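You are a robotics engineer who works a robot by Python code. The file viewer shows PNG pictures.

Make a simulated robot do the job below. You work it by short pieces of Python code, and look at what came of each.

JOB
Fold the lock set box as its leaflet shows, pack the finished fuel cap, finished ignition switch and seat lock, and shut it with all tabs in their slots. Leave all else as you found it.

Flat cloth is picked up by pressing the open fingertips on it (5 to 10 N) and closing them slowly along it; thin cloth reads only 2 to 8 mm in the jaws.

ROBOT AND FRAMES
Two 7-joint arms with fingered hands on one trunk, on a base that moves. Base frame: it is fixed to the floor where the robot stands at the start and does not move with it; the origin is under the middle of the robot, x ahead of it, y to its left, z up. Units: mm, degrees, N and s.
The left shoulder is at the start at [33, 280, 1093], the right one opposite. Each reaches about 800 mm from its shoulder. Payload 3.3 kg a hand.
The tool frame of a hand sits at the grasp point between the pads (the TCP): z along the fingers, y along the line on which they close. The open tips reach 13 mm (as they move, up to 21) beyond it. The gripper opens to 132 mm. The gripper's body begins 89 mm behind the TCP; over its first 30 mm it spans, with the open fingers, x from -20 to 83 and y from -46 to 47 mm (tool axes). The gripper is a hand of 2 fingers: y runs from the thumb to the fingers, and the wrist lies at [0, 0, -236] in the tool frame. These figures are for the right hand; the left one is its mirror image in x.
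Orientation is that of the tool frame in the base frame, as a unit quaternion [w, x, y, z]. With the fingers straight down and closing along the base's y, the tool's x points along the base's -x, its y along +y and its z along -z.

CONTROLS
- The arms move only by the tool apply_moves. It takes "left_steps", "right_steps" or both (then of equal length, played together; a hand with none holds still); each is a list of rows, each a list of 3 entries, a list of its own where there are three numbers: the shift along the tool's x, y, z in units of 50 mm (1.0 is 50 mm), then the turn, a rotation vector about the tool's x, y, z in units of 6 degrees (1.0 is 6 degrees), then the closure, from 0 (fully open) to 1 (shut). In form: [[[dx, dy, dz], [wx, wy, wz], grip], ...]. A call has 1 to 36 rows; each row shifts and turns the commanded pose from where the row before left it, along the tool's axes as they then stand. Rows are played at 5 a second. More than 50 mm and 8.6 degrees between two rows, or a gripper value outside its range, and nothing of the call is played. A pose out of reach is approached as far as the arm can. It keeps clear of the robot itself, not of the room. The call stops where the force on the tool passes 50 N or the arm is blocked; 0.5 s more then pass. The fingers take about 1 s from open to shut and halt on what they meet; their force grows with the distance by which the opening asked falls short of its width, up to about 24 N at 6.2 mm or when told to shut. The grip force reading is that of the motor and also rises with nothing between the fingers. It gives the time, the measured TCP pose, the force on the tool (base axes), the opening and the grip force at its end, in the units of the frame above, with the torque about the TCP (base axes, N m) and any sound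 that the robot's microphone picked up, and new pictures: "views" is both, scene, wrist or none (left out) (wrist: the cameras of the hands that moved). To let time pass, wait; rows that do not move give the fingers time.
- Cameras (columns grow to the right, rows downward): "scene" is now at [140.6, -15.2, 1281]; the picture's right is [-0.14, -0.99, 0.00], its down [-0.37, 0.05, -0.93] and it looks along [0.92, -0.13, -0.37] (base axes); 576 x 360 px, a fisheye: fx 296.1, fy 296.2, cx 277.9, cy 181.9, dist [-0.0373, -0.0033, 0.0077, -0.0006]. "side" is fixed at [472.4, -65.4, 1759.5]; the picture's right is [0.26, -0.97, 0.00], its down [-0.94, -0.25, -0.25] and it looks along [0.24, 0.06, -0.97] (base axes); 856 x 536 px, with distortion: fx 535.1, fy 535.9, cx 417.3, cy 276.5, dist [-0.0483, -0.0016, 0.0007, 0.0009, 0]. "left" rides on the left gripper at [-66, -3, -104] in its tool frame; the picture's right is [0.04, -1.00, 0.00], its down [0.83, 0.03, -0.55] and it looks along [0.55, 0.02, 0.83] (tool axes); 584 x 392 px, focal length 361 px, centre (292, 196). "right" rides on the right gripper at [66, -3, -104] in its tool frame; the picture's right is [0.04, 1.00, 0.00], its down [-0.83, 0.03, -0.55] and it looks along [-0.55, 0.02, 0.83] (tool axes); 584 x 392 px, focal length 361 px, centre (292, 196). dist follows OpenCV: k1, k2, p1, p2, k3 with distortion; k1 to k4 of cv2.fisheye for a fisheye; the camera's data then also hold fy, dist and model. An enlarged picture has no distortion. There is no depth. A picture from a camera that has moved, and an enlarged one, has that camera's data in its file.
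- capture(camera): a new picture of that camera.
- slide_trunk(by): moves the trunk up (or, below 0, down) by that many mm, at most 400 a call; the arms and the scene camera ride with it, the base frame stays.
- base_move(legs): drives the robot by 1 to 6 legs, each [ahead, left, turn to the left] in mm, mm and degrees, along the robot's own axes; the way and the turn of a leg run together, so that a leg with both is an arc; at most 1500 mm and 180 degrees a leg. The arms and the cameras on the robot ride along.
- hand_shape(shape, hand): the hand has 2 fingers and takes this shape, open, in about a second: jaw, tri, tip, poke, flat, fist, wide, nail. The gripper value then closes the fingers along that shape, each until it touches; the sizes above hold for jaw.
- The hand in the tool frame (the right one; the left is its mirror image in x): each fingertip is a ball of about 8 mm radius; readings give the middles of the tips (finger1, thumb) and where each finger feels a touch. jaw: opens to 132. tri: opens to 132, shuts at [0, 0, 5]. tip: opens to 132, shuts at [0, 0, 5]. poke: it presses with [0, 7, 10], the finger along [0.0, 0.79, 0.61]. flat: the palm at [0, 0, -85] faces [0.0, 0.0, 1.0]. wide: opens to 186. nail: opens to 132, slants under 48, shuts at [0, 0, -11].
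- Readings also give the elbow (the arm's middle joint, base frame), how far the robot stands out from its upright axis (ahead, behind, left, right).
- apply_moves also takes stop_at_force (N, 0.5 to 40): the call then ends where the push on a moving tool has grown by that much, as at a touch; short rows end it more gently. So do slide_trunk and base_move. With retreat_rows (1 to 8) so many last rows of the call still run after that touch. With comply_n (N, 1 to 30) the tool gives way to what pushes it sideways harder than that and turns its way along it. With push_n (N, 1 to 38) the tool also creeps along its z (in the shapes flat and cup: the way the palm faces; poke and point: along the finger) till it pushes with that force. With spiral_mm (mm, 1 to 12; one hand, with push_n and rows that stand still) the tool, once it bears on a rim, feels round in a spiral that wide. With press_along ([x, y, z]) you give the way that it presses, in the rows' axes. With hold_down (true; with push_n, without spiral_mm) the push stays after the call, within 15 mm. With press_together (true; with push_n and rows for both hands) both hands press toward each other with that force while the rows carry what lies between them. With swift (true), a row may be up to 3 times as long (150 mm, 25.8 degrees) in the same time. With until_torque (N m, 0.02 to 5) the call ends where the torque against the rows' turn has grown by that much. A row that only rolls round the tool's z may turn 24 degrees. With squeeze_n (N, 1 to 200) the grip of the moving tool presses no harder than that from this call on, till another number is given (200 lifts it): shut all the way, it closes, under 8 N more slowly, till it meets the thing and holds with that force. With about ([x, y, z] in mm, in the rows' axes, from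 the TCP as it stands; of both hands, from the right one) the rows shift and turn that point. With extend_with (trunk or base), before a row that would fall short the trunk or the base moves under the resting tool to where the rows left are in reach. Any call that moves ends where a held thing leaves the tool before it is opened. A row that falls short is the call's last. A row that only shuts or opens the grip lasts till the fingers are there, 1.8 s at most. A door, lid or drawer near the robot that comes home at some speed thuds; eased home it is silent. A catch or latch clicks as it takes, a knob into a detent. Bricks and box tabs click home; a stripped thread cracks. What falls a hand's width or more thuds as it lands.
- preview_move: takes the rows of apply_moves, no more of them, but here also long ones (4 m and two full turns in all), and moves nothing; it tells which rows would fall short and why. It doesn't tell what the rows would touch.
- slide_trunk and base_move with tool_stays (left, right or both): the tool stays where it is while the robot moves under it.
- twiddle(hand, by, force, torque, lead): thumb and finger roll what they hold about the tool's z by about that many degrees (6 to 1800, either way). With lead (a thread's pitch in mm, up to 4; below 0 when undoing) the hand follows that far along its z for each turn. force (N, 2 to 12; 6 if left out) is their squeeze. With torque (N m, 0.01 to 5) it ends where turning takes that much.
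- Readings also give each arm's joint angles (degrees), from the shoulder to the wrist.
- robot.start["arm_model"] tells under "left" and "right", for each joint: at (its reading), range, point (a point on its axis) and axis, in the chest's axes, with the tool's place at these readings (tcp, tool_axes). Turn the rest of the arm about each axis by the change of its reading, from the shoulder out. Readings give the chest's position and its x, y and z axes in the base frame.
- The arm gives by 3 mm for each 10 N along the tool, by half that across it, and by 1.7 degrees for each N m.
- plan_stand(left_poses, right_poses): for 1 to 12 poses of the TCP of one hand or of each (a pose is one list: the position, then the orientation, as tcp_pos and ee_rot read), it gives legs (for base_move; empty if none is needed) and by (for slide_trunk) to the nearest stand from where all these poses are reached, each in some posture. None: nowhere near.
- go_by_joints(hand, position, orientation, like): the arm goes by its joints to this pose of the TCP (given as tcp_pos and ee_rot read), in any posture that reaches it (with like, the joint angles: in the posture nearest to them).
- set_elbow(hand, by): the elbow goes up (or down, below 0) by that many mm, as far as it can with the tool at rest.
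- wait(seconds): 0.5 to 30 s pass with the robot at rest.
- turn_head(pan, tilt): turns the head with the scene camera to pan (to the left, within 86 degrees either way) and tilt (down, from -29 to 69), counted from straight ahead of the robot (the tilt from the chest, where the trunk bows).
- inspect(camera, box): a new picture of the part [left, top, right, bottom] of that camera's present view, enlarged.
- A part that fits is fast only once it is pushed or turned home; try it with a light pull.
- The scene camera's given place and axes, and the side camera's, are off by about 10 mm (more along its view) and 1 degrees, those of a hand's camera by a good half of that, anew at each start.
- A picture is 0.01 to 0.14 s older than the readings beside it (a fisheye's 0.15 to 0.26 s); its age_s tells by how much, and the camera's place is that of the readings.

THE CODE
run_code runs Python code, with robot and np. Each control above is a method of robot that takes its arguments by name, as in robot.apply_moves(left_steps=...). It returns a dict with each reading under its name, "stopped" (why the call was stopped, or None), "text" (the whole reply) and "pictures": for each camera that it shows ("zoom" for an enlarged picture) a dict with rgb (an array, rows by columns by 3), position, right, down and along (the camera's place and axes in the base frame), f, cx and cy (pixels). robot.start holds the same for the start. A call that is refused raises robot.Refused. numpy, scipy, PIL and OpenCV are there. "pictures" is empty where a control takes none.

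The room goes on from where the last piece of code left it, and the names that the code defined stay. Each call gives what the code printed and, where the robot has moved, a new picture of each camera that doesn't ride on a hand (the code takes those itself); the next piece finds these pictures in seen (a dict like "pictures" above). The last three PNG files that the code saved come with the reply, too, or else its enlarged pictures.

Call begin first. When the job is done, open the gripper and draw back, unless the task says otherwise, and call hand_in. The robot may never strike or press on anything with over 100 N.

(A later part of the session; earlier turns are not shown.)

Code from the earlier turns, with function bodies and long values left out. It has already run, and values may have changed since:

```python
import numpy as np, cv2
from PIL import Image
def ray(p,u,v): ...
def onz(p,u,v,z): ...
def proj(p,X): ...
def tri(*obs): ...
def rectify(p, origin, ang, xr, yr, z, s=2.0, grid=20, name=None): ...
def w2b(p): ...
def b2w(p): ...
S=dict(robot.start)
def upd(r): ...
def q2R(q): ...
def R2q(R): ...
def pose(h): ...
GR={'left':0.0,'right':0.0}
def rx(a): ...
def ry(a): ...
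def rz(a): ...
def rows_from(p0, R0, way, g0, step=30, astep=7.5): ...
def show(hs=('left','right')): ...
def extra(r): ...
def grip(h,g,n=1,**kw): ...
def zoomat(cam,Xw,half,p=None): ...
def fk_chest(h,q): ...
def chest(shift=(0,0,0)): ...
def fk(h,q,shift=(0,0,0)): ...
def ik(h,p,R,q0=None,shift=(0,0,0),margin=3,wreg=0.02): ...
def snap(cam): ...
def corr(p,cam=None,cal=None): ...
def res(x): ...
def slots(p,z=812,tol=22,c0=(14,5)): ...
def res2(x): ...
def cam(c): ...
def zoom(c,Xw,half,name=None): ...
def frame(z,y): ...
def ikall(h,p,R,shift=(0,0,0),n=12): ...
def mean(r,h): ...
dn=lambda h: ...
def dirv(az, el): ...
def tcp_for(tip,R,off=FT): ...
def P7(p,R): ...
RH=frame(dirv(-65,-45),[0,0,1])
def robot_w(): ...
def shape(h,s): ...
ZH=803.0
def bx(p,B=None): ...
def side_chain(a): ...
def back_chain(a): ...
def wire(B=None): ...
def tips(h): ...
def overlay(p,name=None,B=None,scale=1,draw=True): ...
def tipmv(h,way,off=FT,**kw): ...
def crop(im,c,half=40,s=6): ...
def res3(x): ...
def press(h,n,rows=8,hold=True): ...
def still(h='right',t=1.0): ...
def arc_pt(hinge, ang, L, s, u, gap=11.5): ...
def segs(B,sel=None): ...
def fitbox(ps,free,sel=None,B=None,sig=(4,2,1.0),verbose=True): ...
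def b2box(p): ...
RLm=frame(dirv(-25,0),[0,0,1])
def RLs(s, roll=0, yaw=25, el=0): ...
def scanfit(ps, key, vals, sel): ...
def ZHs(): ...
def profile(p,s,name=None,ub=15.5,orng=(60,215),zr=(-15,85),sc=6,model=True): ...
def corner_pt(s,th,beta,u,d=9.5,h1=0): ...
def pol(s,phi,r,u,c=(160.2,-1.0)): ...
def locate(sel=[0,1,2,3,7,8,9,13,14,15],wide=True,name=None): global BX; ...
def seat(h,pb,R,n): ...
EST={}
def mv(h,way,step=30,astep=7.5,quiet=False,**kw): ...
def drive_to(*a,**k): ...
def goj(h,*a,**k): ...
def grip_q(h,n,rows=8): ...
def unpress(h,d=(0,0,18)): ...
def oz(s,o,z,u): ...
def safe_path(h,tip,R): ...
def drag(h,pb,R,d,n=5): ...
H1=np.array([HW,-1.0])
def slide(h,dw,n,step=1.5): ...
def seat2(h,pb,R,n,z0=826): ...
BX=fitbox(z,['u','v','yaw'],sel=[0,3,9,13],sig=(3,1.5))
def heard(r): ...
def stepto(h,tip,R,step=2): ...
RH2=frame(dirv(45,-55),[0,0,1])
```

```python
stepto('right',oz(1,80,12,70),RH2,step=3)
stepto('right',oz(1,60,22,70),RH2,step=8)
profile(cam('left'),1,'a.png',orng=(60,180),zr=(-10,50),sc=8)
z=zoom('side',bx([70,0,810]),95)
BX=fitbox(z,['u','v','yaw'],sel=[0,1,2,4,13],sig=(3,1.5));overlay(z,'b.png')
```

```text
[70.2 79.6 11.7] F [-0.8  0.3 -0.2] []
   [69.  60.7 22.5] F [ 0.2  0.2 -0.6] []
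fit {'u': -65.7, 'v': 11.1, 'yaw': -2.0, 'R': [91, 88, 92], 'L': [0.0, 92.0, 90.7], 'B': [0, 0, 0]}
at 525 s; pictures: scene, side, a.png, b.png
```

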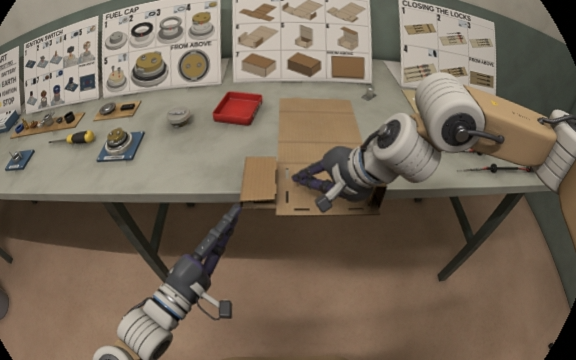

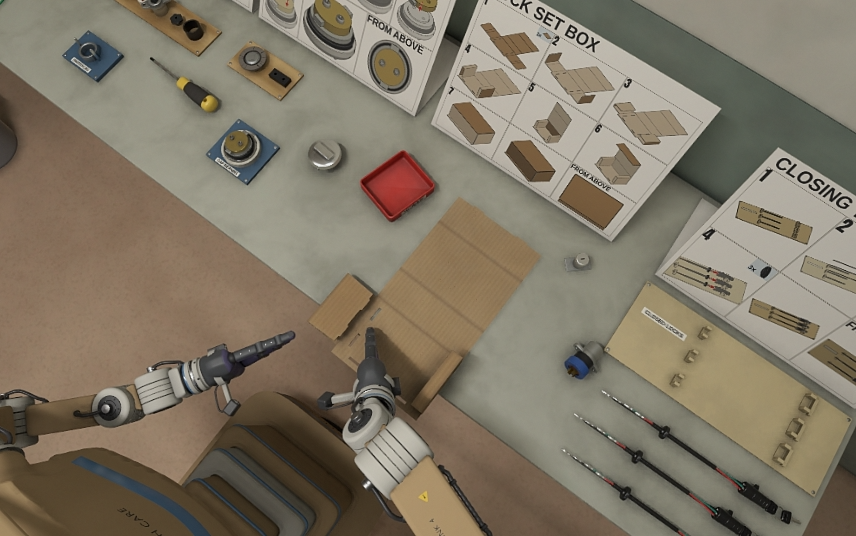

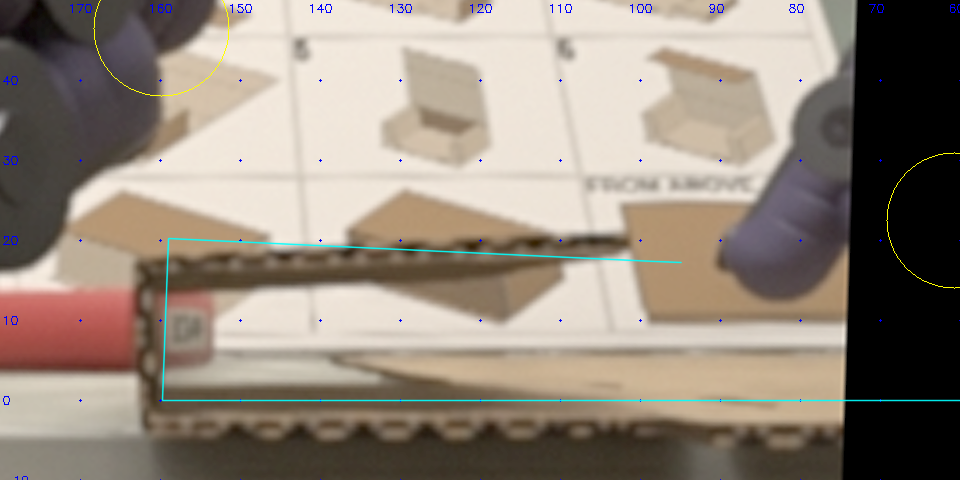

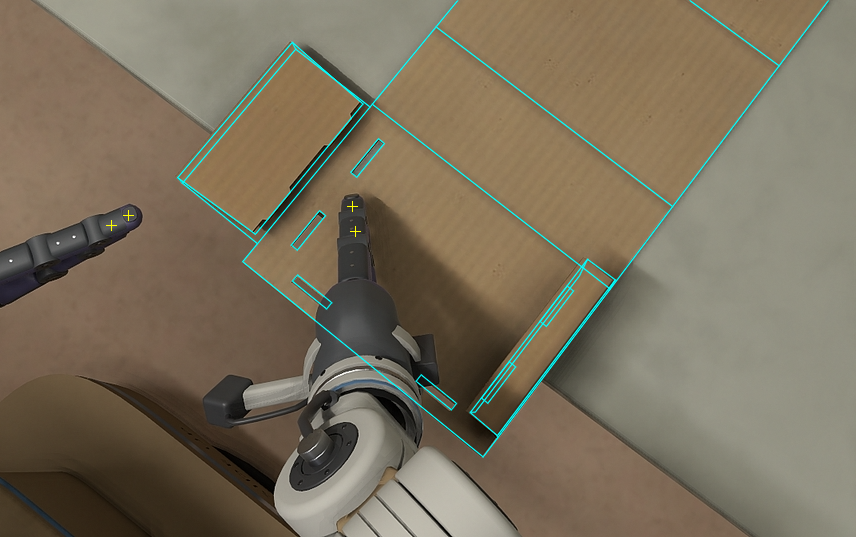

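```python
BX['L']=[0,91,86]
seat2('right',(70,66),RH2,9)
z=zoom('side',bx([70,60,810]),45)
BX=fitbox(z,['u','v','yaw'],sel=[0,1,2,3,13],sig=(4,2));overlay(z,'b.png');print(b2box(tips('right')[0]))
```

```text
hover [ 70.3  65.7 813.5]
   seated [ 70.3  66.3 808.6] [-1.3 -1.9  9. ]
fit {'u': -65.8, 'v': 11.1, 'yaw': -2.0, 'R': [91, 88, 92], 'L': [0, 91, 86], 'B': [0, 0, 0]}
[ 70.3  66.3 808.6]
at 530 s; pictures: scene, side, b.png
```

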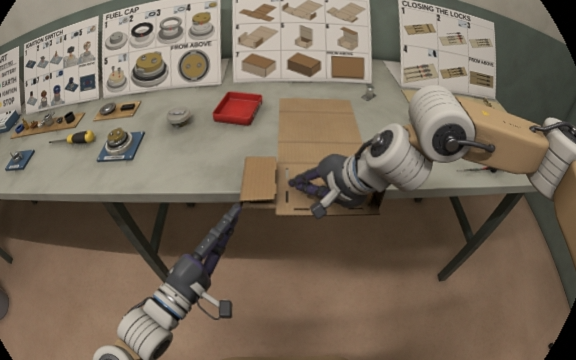

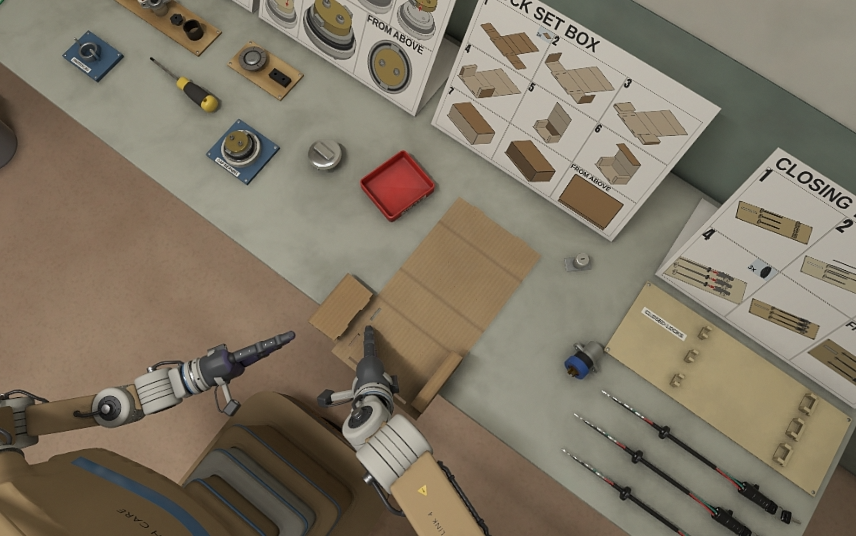

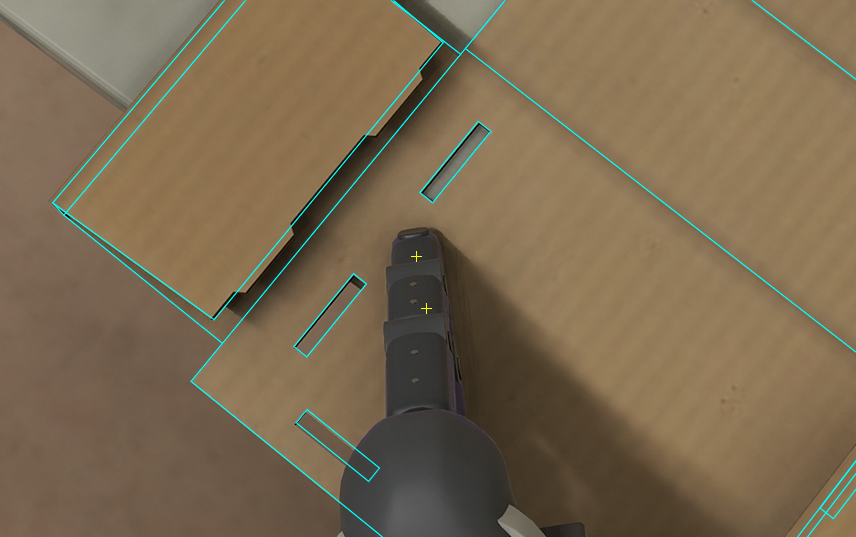

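```python
tipmv('left',[(arc_pt(H1,-5,50,1,-20,gap=14),RLs(1)),(arc_pt(H1,-5,50,1,36,gap=14),RLs(1))],quiet=True)
r=tipmv('left',[(arc_pt(H1,a,50,1,min(60,36+max(0,a-45)),gap=9.5),RLs(1)) for a in range(0,79,6)],quiet=True);print(heard(r))
BX['L']=[75,91,86]
profile(cam('left'),1,'c.png',orng=(40,160),sc=7)
for a in (82,85,88,90,92,94):
    r=stepto('left',arc_pt(H1,a,50,1,60,gap=9.5),RLs(1))
    if heard(r): break
BX['L']=[90,90,90]
overlay(zoom('right',bx([50,76,805]),100),'b.png',draw=False)
profile(cam('left'),1,'a.png',orng=(40,160),sc=7)
```

```text
[]
   [ 59.7 111.6  45.8] F [-0.1  1.8 -0.9] []
   [ 60.2 110.   47.6] F [-0.4  1.2 -0.7] []
   [ 60.2 107.1  47. ] F [ 0.4  3.4 -0.3] ['heard: click, click']
at 537 s; pictures: scene, side, c.png, b.png, a.png
```

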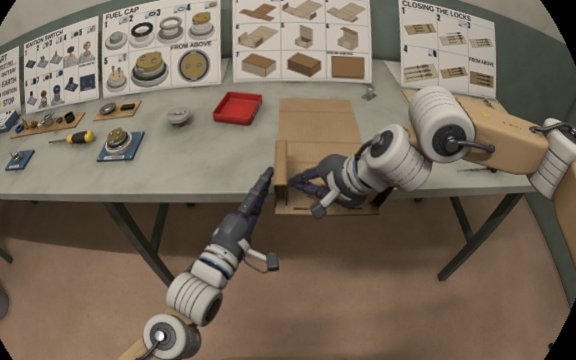

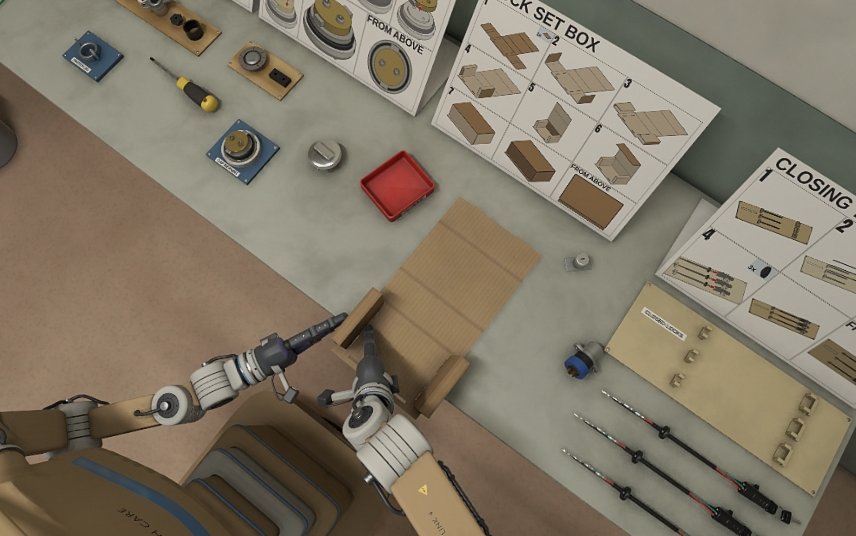

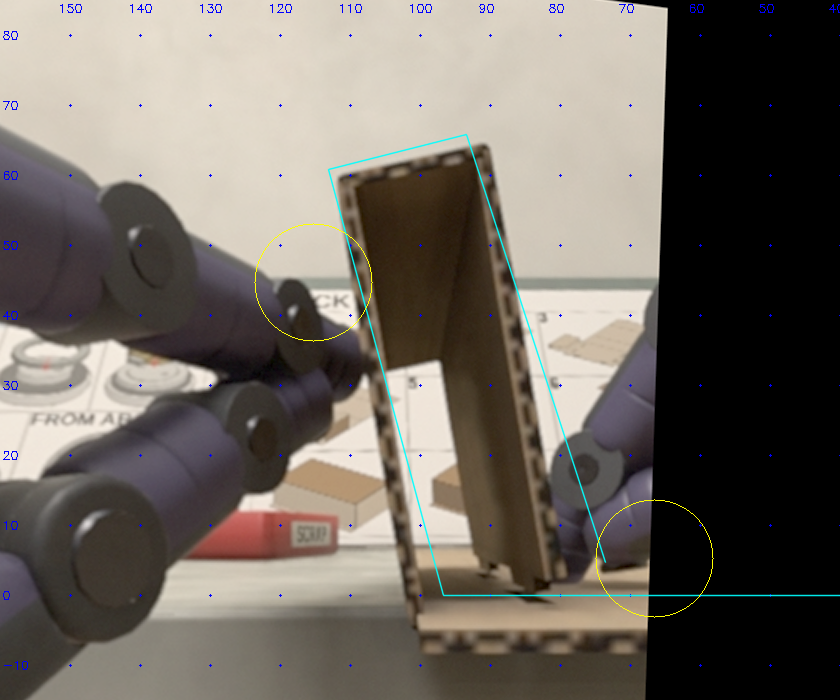

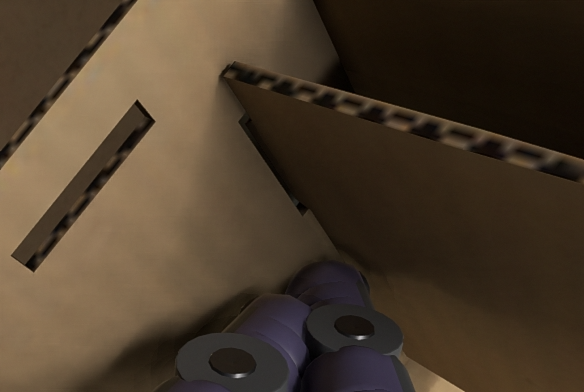

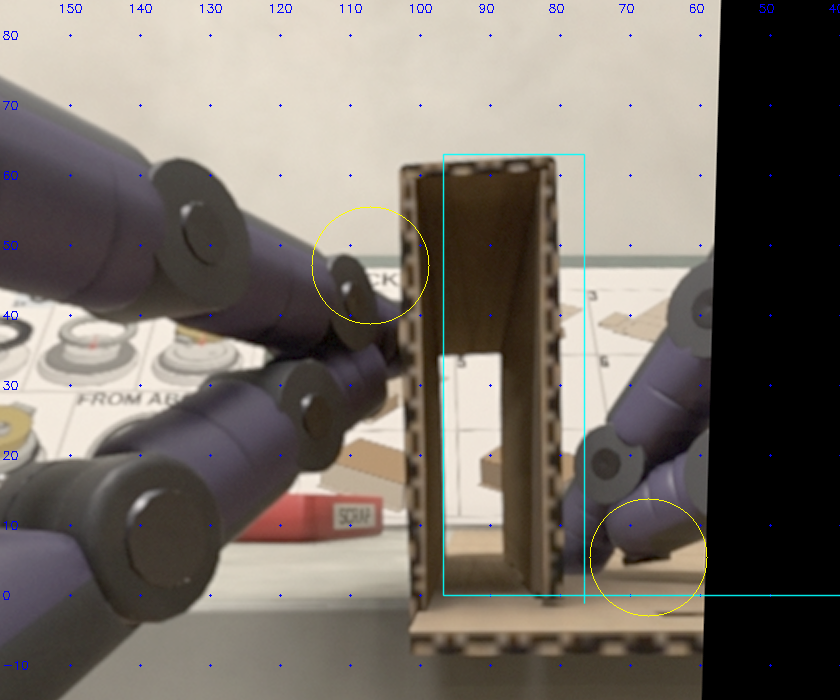

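```python
z=zoom('side',bx([70,-20,820]),75);overlay(z,'a.png')
z2=zoom('scene',bx([60,-60,830]),50,'b.png')
```

```text
at 537 s; pictures: a.png, b.png
```

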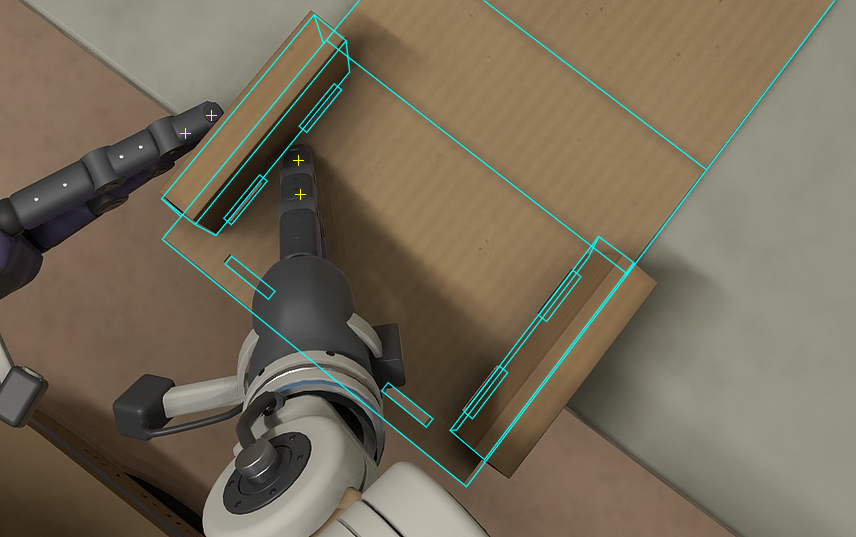

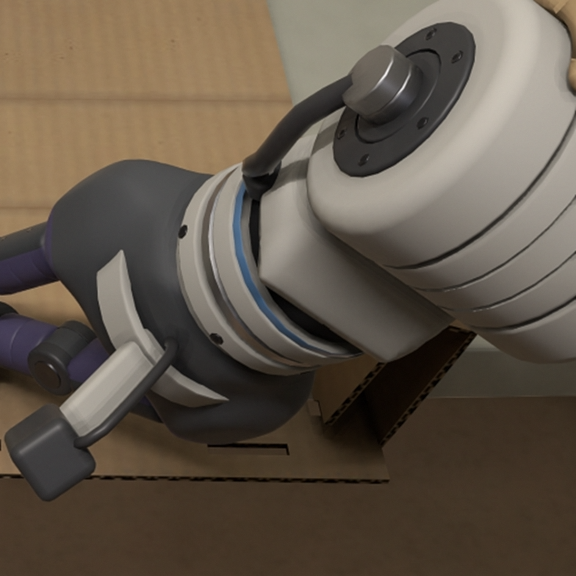

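```python
still(t=1)
unpress('right',(0,-4,16))
seat('right',(75,35),RH2,16)
for a in (91,95,99):
    r=stepto('left',arc_pt(H1,a,50,1,60,gap=9.5),RLs(1))
    r2=upd(robot.wait(seconds=0.5));print('    mean',mean(r2,'left'),heard(r2))
    if mean(r2,'left')[1]>6: break
profile(cam('left'),1,'a.png',orng=(40,160),sc=7)
```

```text
left meanF [0.52, 2.43, -0.16] tip [ -1.9 115.7 849.9] 
    right meanF [-1.05, -1.37, 8.23] tip [  8.3  76.3 810.2] 
   seated [ 75.6  36.9 809. ] [ 0.6  1.1 16.4]
   [ 59.8 103.6  47. ] F [-0.6  2.6 -0.2] []
    mean [ 0.6  1.6 -0.6] []
   [ 58.5 102.   49. ] F [0.8 3.2 0.8] []
    mean [0.9 3.5 0.3] []
   [ 59.1 100.5  46.8] F [ 0.9  6.2 -1. ] []
    mean [-0.2  5.9 -1.6] []
at 547 s; pictures: scene, side, a.png
```

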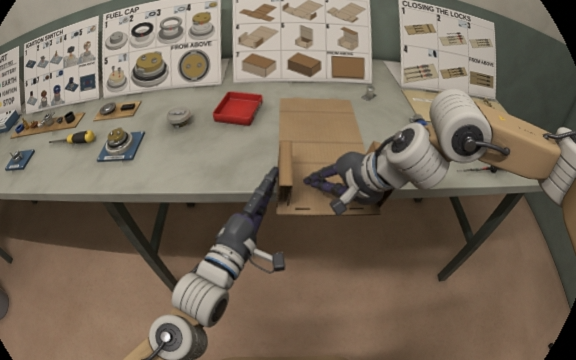

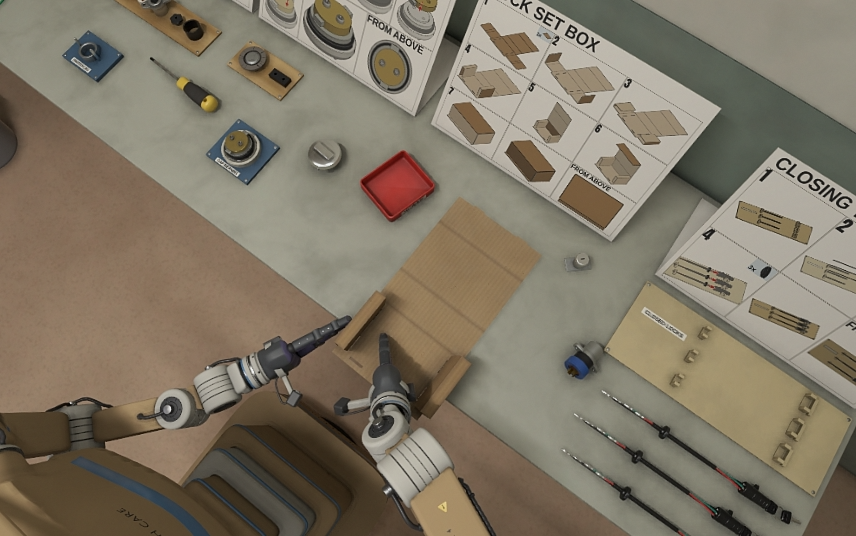

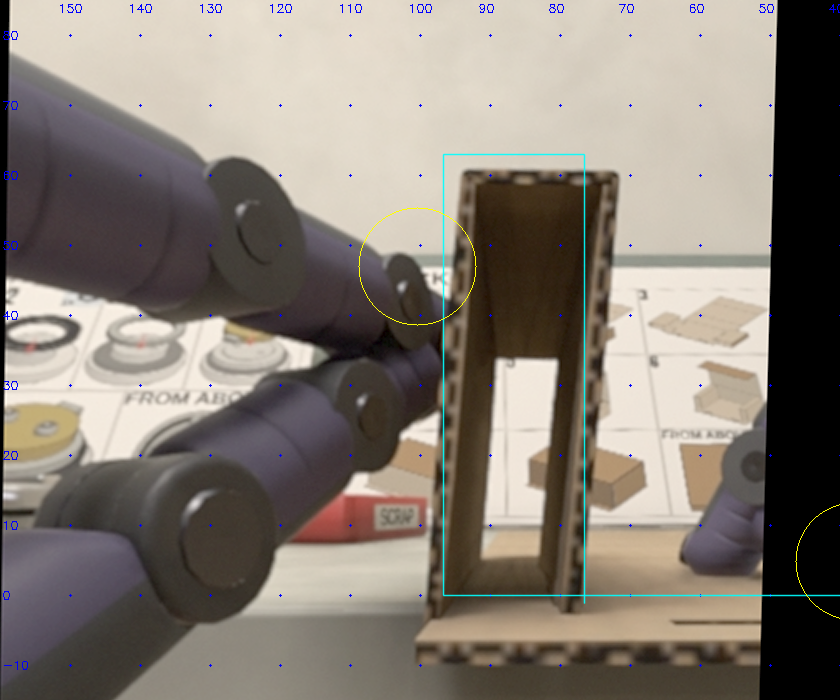

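```python
r=tipmv('left',[(arc_pt(H1,a,50,1,60,gap=9.5),RLs(1)) for a in (92,86,78)]+[(oz(1,135,45,20),RLs(1))],quiet=True);print(heard(r))
ims=[]
for k in range(4):
    ims.append(cv2.resize(profile(cam('left'),1,None,orng=(60,130),zr=(-12,75),sc=7),None,fx=0.6,fy=0.6))
    if k<3: r=upd(robot.wait(seconds=25));print(heard(r))
Image.fromarray(np.hstack(ims)).save('a.png')
```

```text
[]
[]
[]
[]
at 624 s; pictures: scene, side, a.png
```

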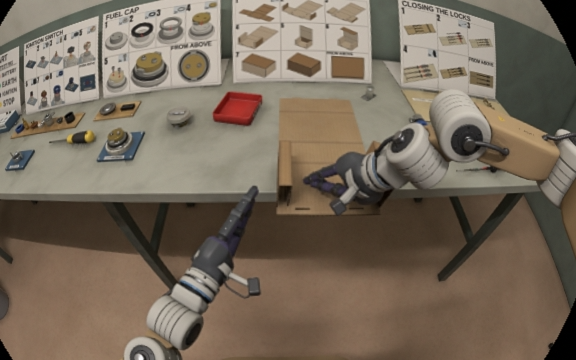

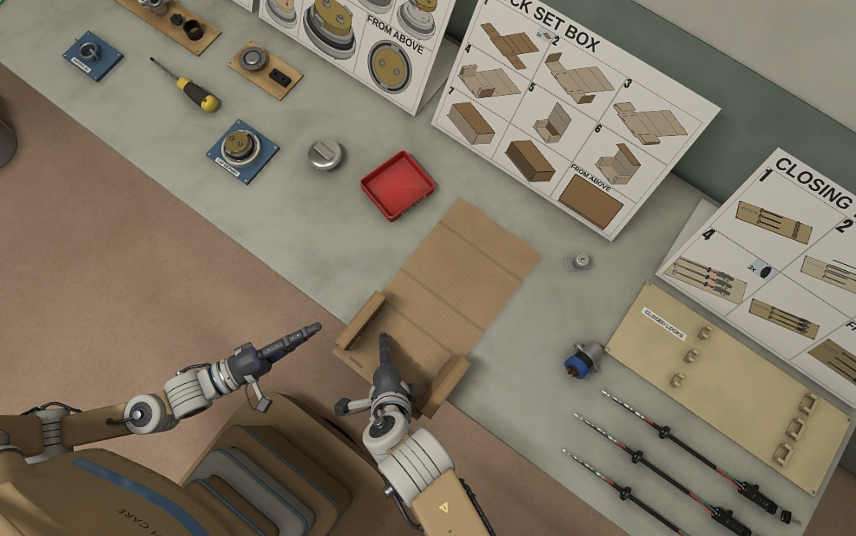

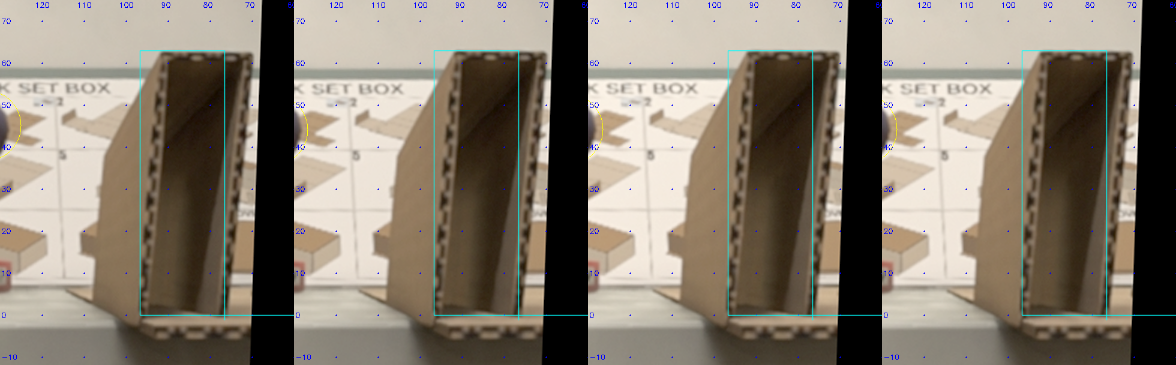

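```python
def gfor(w): # closure for an opening w (jaw), from readings: 0 ->132, .2 ->103.5, .3 ->89
    return float(np.clip((132-w)/142.5,0,1))
def mvg(h,p,R,g,**kw): return mv(h,(p,R,g),**kw)
tipmv('left',(oz(1,135,50,-35),RLs(1)),quiet=True)
shape('left','jaw');EST.pop('left',None)
RF=frame(dirv(-14+BX['yaw'],0),[0,1,0])
JT=np.array([0,0,5.])
g=gfor(32)
r=robot.preview_move(left_steps=rows_from(*pose('left'),[(tcp_for(oz(1,82,48,-20),RF,JT),RF,g),(tcp_for(oz(1,82,48,28),RF,JT),RF,g),(tcp_for(oz(1,60,46,28),RF,JT),RF,g)],0));print(r['text'].split('\n')[0])
grip('left',g,3);upd(robot.wait(seconds=1))
tipmv('left',(oz(1,84,48,-20),RF),off=JT)
print([b2box(t) for t in tips('left')])
z=zoom('side',bx([30,60,830]),60);BX['L']=[95,85,95];BX['R']=[76,86,94]
BX=fitbox(z,['u','v','yaw'],sel=[0,3,13],sig=(4,2));overlay(z,'b.png')
```

```text
every row is in reach
  >> right_touch: [[-0.2, 28.9, 12.2], -] | left joints allow a turn about the tool's z of: [170.0, -180.0]
left p [-112.2  152.8  819.5] z [0.89, -0.45, -0.0] y [0.0, -0.0, 1.0] F [0.6 0.1 0.5] M [0.04, -0.02, 0.02] w 38.9 gf 0.0 tips [[-0.3, 27.5, 4.7], [-0.1, -28.6, 5.4]] q [-16.2, 14.3, -42.0, 121.2, 17.5, -5.9, -5.3]
  >> right_touch: [[0.1, 28.3, 12.2], -] | left joints allow a turn about the tool's z of: [250.0, -10.0]
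left p [-86.3  99.7 852.4] z [0.96, -0.28, -0.0] y [0.28, 0.96, 0.0] F [0.3 0.3 0.5] M [-0.01, 0.02, 0.02] w 38.9 gf 0.1 tips [[-0.3, 27.5, 4.7], [-0.1, -28.6, 5.4]] q [-13.7, -6.7, -50.4, 114.0, 31.5, -5.7, 65.9]
   tips [-74.2 124.8 852.7] [-89.   70.7 852.5]
[array([-12.3, 113.4, 852.7]), array([-25.2,  58.8, 852.5])]
fit {'u': -64.8, 'v': 17.8, 'yaw': -1.5, 'R': [76, 86, 94], 'L': [95, 85, 95], 'B': [0, 0, 0]}
at 633 s; pictures: scene, side, b.png
```

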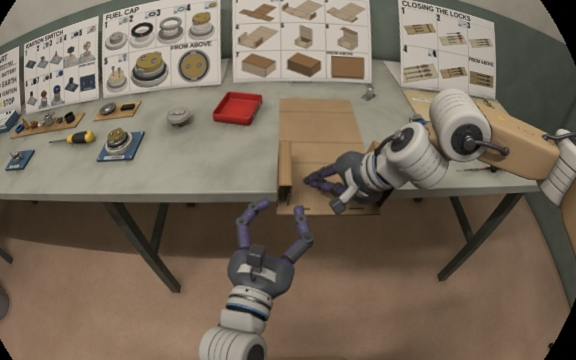

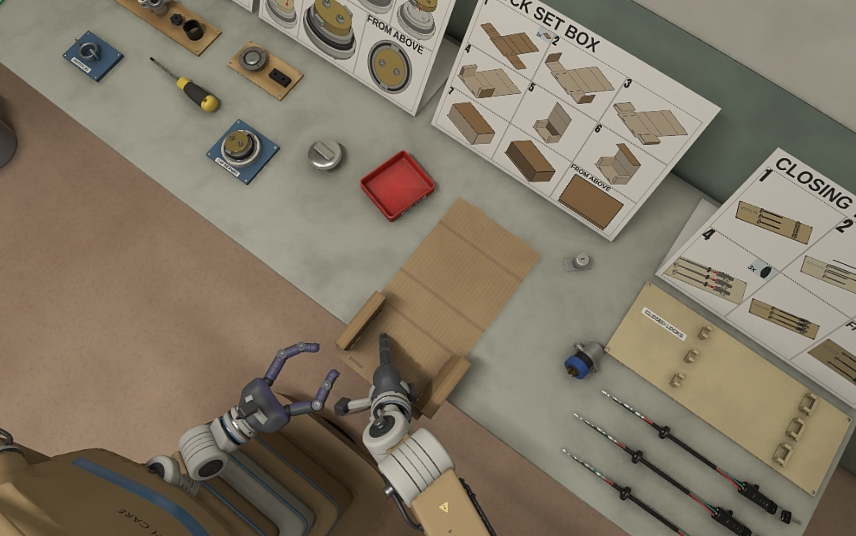

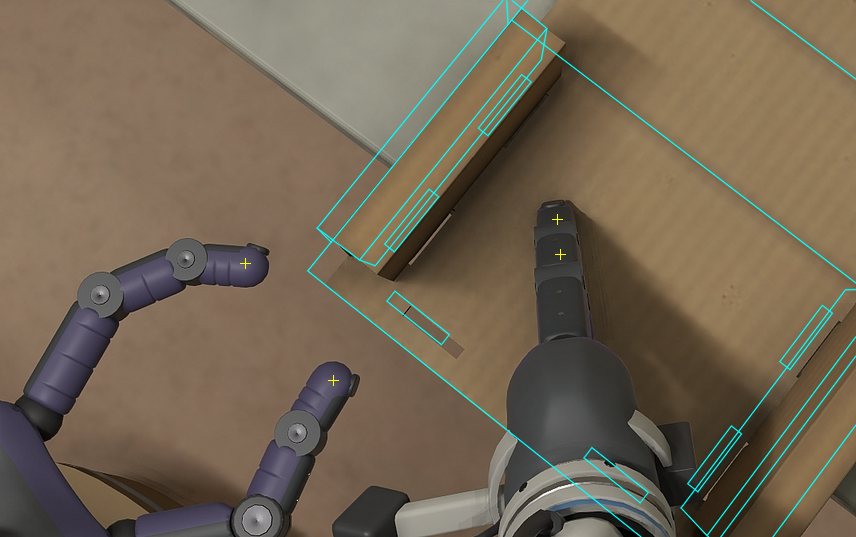

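```python
BX.update(u=-65.8,v=9,yaw=-2.0)
RH3=frame(dirv(45,-68),[0,0,1])
unpress('right',(0,0,18))
print(safe_path('right',bx([112,22,830]),RH3))
tipmv('right',(bx([112,22,830]),RH3),quiet=True)
seat('right',(112,22),RH3,20)
def locate(sel=[0,1,2,3,7,8,9,13,14,15],wide=True,name=None):
    global BX
    z=zoom('side',[70,10,800],150)
    BX=fitbox(z,['u','v','yaw'],sel=sel,sig=(6,3,1) if wide else (2,1))
    if name: overlay(z,name)
    return z
z=locate(sel=[0,3,4,13,14,15],wide=False,name='a.png')
```

```text
every row is in reach
   seated [110.9  24.  808.6] [-1.1 -0.1 21.6]
fit {'u': -70.6, 'v': 9.0, 'yaw': -2.4, 'R': [76, 86, 94], 'L': [95, 85, 95], 'B': [0, 0, 0]}
at 638 s; pictures: scene, side, a.png
```

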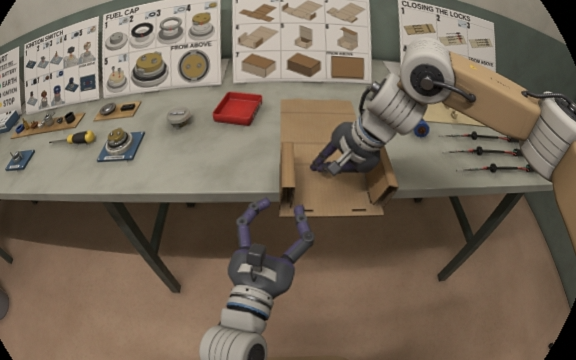

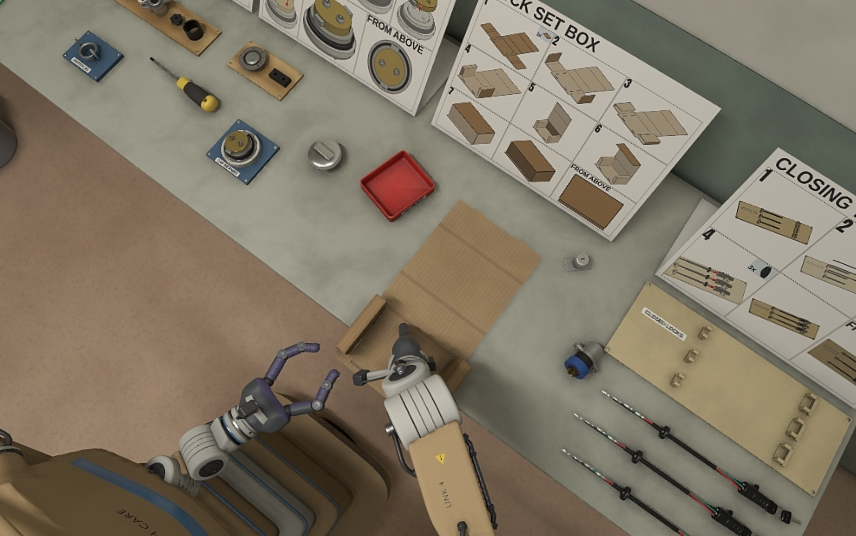

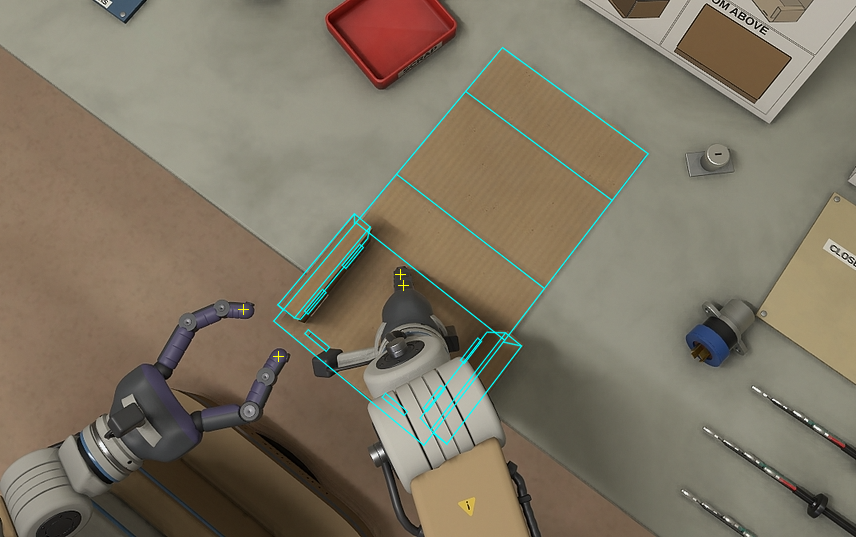

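```python
RF=frame(dirv(-12+BX['yaw'],0),[0,1,0])
tipmv('left',[(oz(1,83,50,-10),RF),(oz(1,83,50,62),RF)],off=JT,quiet=True,step=12)
r=grip('left',0.76,3);upd(robot.wait(seconds=0.5));print([b2box(t) for t in tips('left')])
def fork(o,z_=50,u=62,h='left',s=1,R=None):
    r=tipmv(h,(oz(s,o,z_,u),RF if R is None else R),off=JT,quiet=True,step=2)
    r2=upd(robot.wait(seconds=0.5));f=mean(r2,h)
    print(o,[b2box(t)-[0,0,ZH] for t in tips(h)],f,heard(r),heard(r2));return f
for o,z_ in((76,50),(72,49.5),(68,49),(64,48)):
    f=fork(o,z_)
    if abs(f[1])>7.5: break
overlay(cam('left'),'a.png',scale=1.5)
overlay(zoom('scene',bx([30,70,830]),50),'b.png')
```

```text
>> right_touch: [[0.0, 29.5, 13.6], -] | left joints allow a turn about the tool's z of: [270.0, 0.0]
left p [-10.3  90.2 851.4] z [0.97, -0.25, 0.0] y [0.25, 0.97, -0.0] F [0.1 1.1 0.4] M [-0.02, -0.02, 0.0] w 32.2 gf 0.1 tips [[-0.5, 22.8, 5.9], [0.2, -24.6, 3.9]] q [4.5, -7.2, -51.5, 100.6, 38.6, -10.8, 76.8]
[array([ 67.5, 105. , 851.8]), array([ 55.6,  59.1, 851.3])]
76 [array([66.4, 99.3, 48.4]), array([55.4, 51.9, 49. ])] [-0.   0.3  0.1] [] []
72 [array([66.7, 97.6, 49.9]), array([54.5, 49.1, 49.6])] [-1.1  2.4  0.1] [] []
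68 [array([67.5, 95.8, 48.4]), array([56.6, 46.7, 48. ])] [-1.2  6.   2.9] [] []
64 [array([68.3, 91.6, 48.4]), array([57.6, 43.7, 47.6])] [-1.3  7.8  3. ] [] []
at 649 s; pictures: scene, side, a.png, b.png
```

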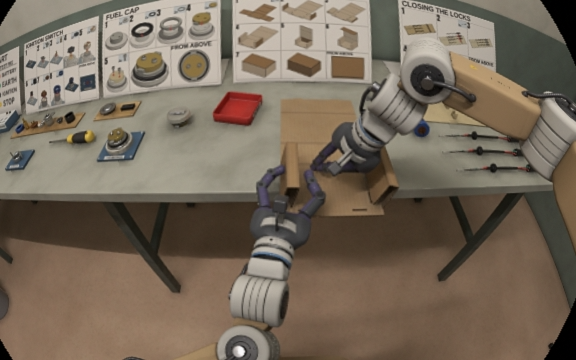

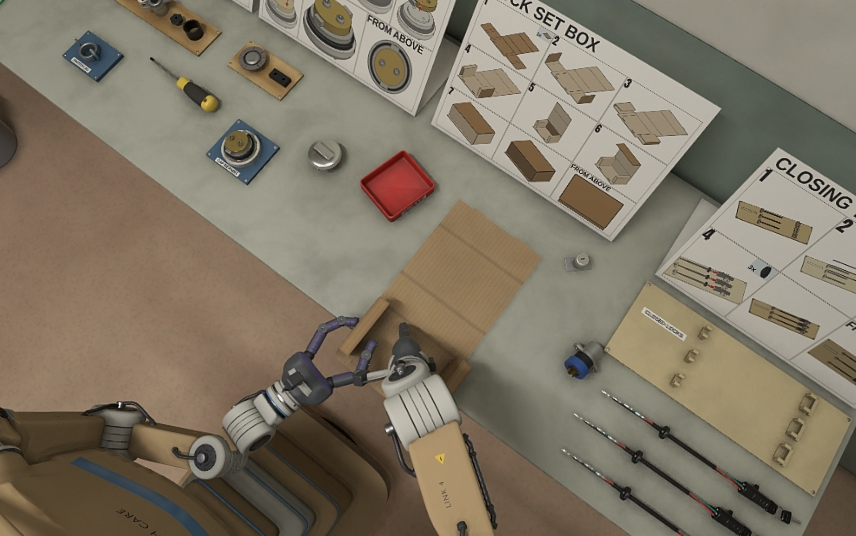

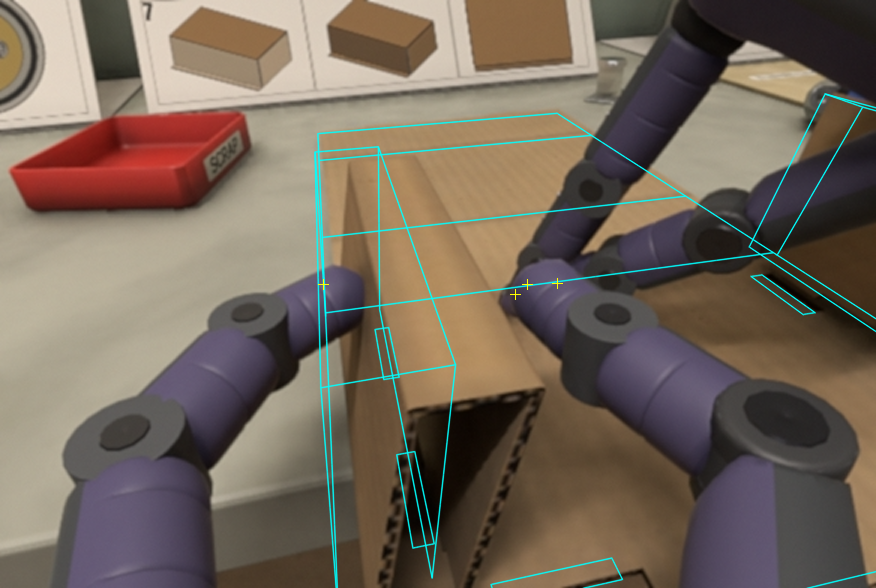

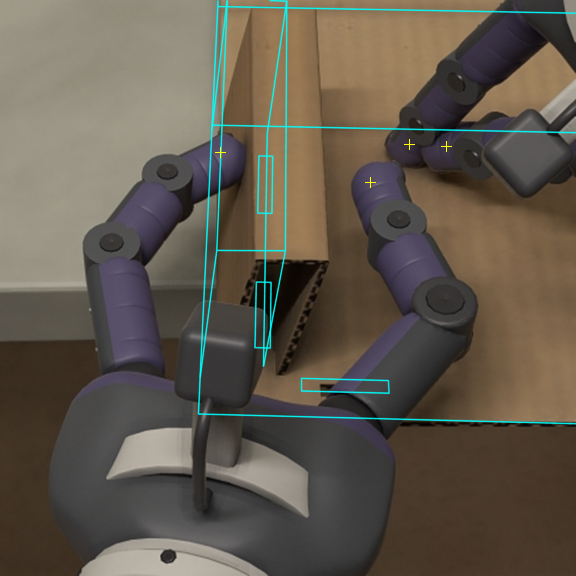

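```python
for o,z_ in((61,48),(58,47.5)):
    f=fork(o,z_)
    if abs(f[1])>9.5: break
upd(robot.wait(seconds=3))
fork(68,48)
z=zoom('side',[70,10,800],150);BX['v']-=3
BX=fitbox(z,['u','v','yaw'],sel=[0,3,13,14,15],sig=(3,1))
def setlean(side,a): BX[side]=[a,180-a,a]
best=None
for a in (100,105,110,115):
    setlean('L',a);overlay(zoom('scene',bx([30,70,830]),50),'t%d.png'%a) if a==110 else None
```

```text
61 [array([67. , 88.5, 48.9]), array([56.2, 40.6, 48.3])] [-0.7  7.9  0.4] [] []
58 [array([67.5, 86.5, 47. ]), array([56.9, 38.6, 46.4])] [0.3 8.  1.1] [] []
68 [array([63.9, 90.9, 47.9]), array([54.1, 44.6, 47.8])] [ 0.1 -0.4  0.4] [] []
fit {'u': -68.9, 'v': 3.7, 'yaw': -1.3, 'R': [76, 86, 94], 'L': [95, 85, 95], 'B': [0, 0, 0]}
at 657 s; pictures: scene, side, t110.png
```

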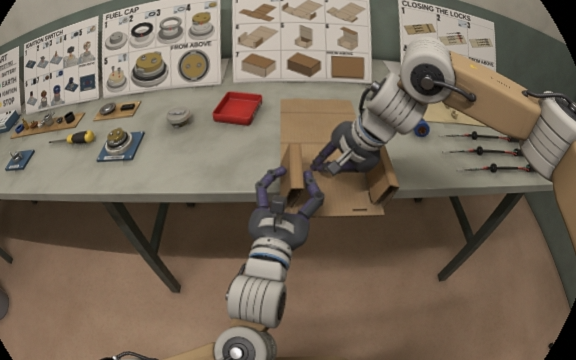

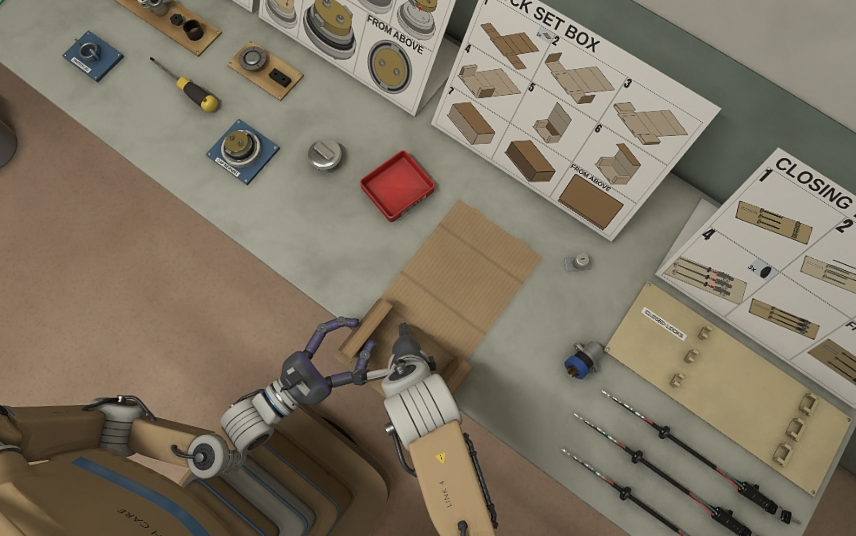

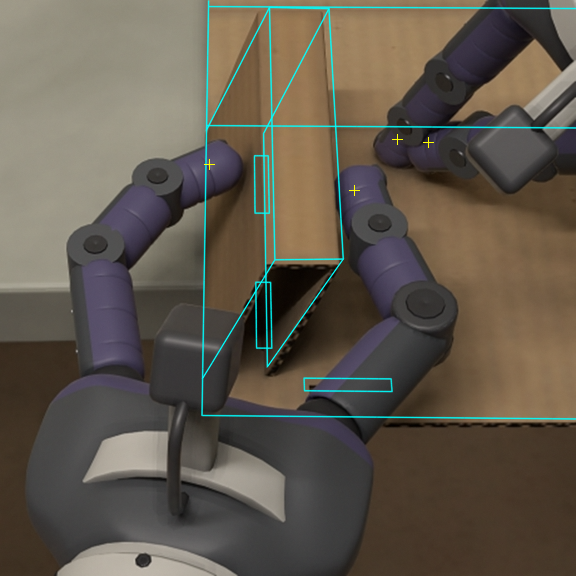

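```python
print(b2box(pose('left')[0]))
for o,z_ in((76,48),(80,48.5),(84,49),(88,49.5)):
    f=fork(o,z_)
    if abs(f[1])>9: break
setlean('L',94);overlay(zoom('scene',bx([30,70,830]),50),'b.png');overlay(cam('left'),'a.png',scale=1.5)
```

```text
[ 54.8  73.7 851. ]
76 [array([69. , 98.2, 47.6]), array([57.5, 50.7, 47.8])] [ 0.1 -0.2  0.1] [] []
80 [array([ 67.4, 104.2,  48.1]), array([58.4, 58.1, 48.4])] [-0.3 -0.6 -0.2] [] []
84 [array([ 68. , 107.4,  50.3]), array([57.7, 59.5, 50.4])] [-0.1 -0.1  0.6] [] []
88 [array([ 67.7, 112.6,  48.8]), array([57.5, 64.6, 48.9])] [-0.4  0.6 -0.2] [] []
at 664 s; pictures: scene, side, b.png, a.png
```

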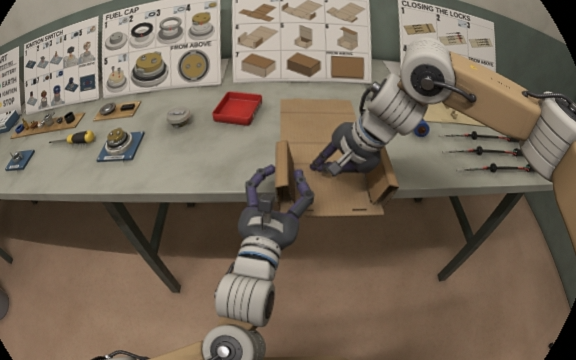

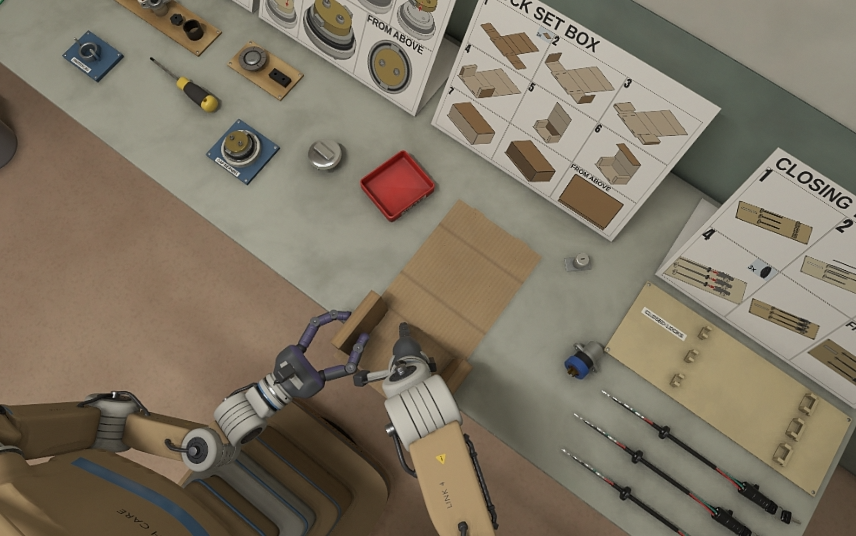

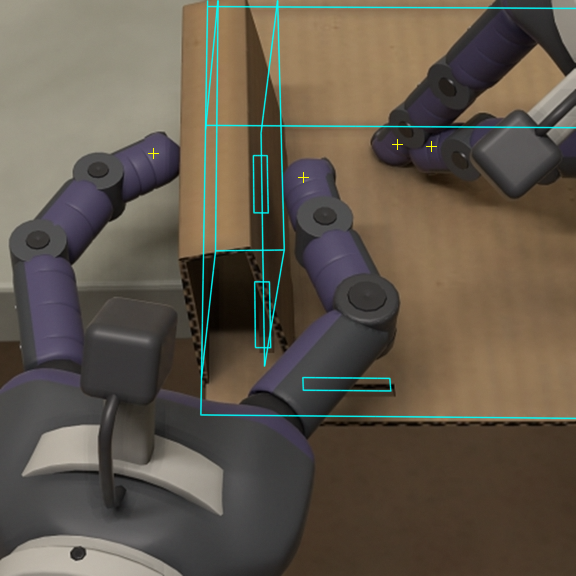

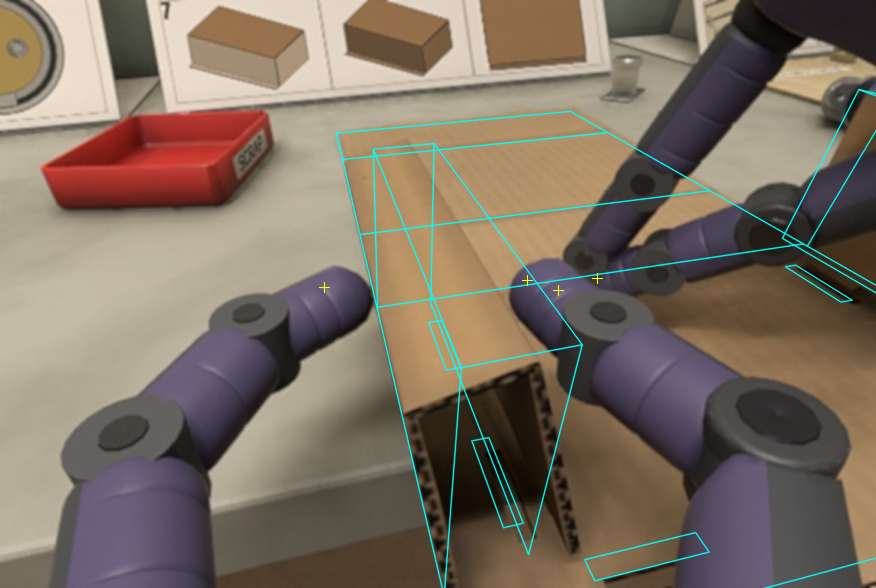

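```python
fork(86,35);fork(86,27)
def opening(h,w,n=2):
    g=float(np.interp(w,[0,10,25,32.2,38.9,89,103.5,132],[0.99,0.92,0.815,0.76,0.702,0.3,0.2,0.0]))
    r=upd(robot.apply_moves(**{h+'_steps':[[[0,0,0],[0,0,0],g]]*n}));GR[h]=g
    r2=upd(robot.wait(seconds=0.6));print('  open',S[h+'_width'],S[h+'_grip_force'],[b2box(t)-[0,0,ZH] for t in tips(h)],heard(r),heard(r2));return r2
opening('left',27);opening('left',23)
BX['L']=[90,82,98]
overlay(zoom('scene',bx([30,70,830]),50),'b.png',draw=False);overlay(cam('left'),'a.png',scale=1.5)
overlay(zoom('side',bx([60,80,830]),45),'c.png')
```

```text
86 [array([ 67.2, 110.2,  35. ]), array([57. , 62.3, 34.9])] [-0.1  0.2 -0.3] [] []
86 [array([ 65.7, 111.1,  27. ]), array([55.4, 63.1, 26.7])] [ 0.1 -0.1  0.1] [] []
  open 25.3 0.4 [array([ 65.5, 107.3,  27.3]), array([55.2, 68.2, 27.1])] [] []
  open 23.1 0.7 [array([ 64.7, 106.8,  27. ]), array([55.2, 68.6, 26.9])] [] []
at 672 s; pictures: scene, side, b.png, a.png, c.png
```

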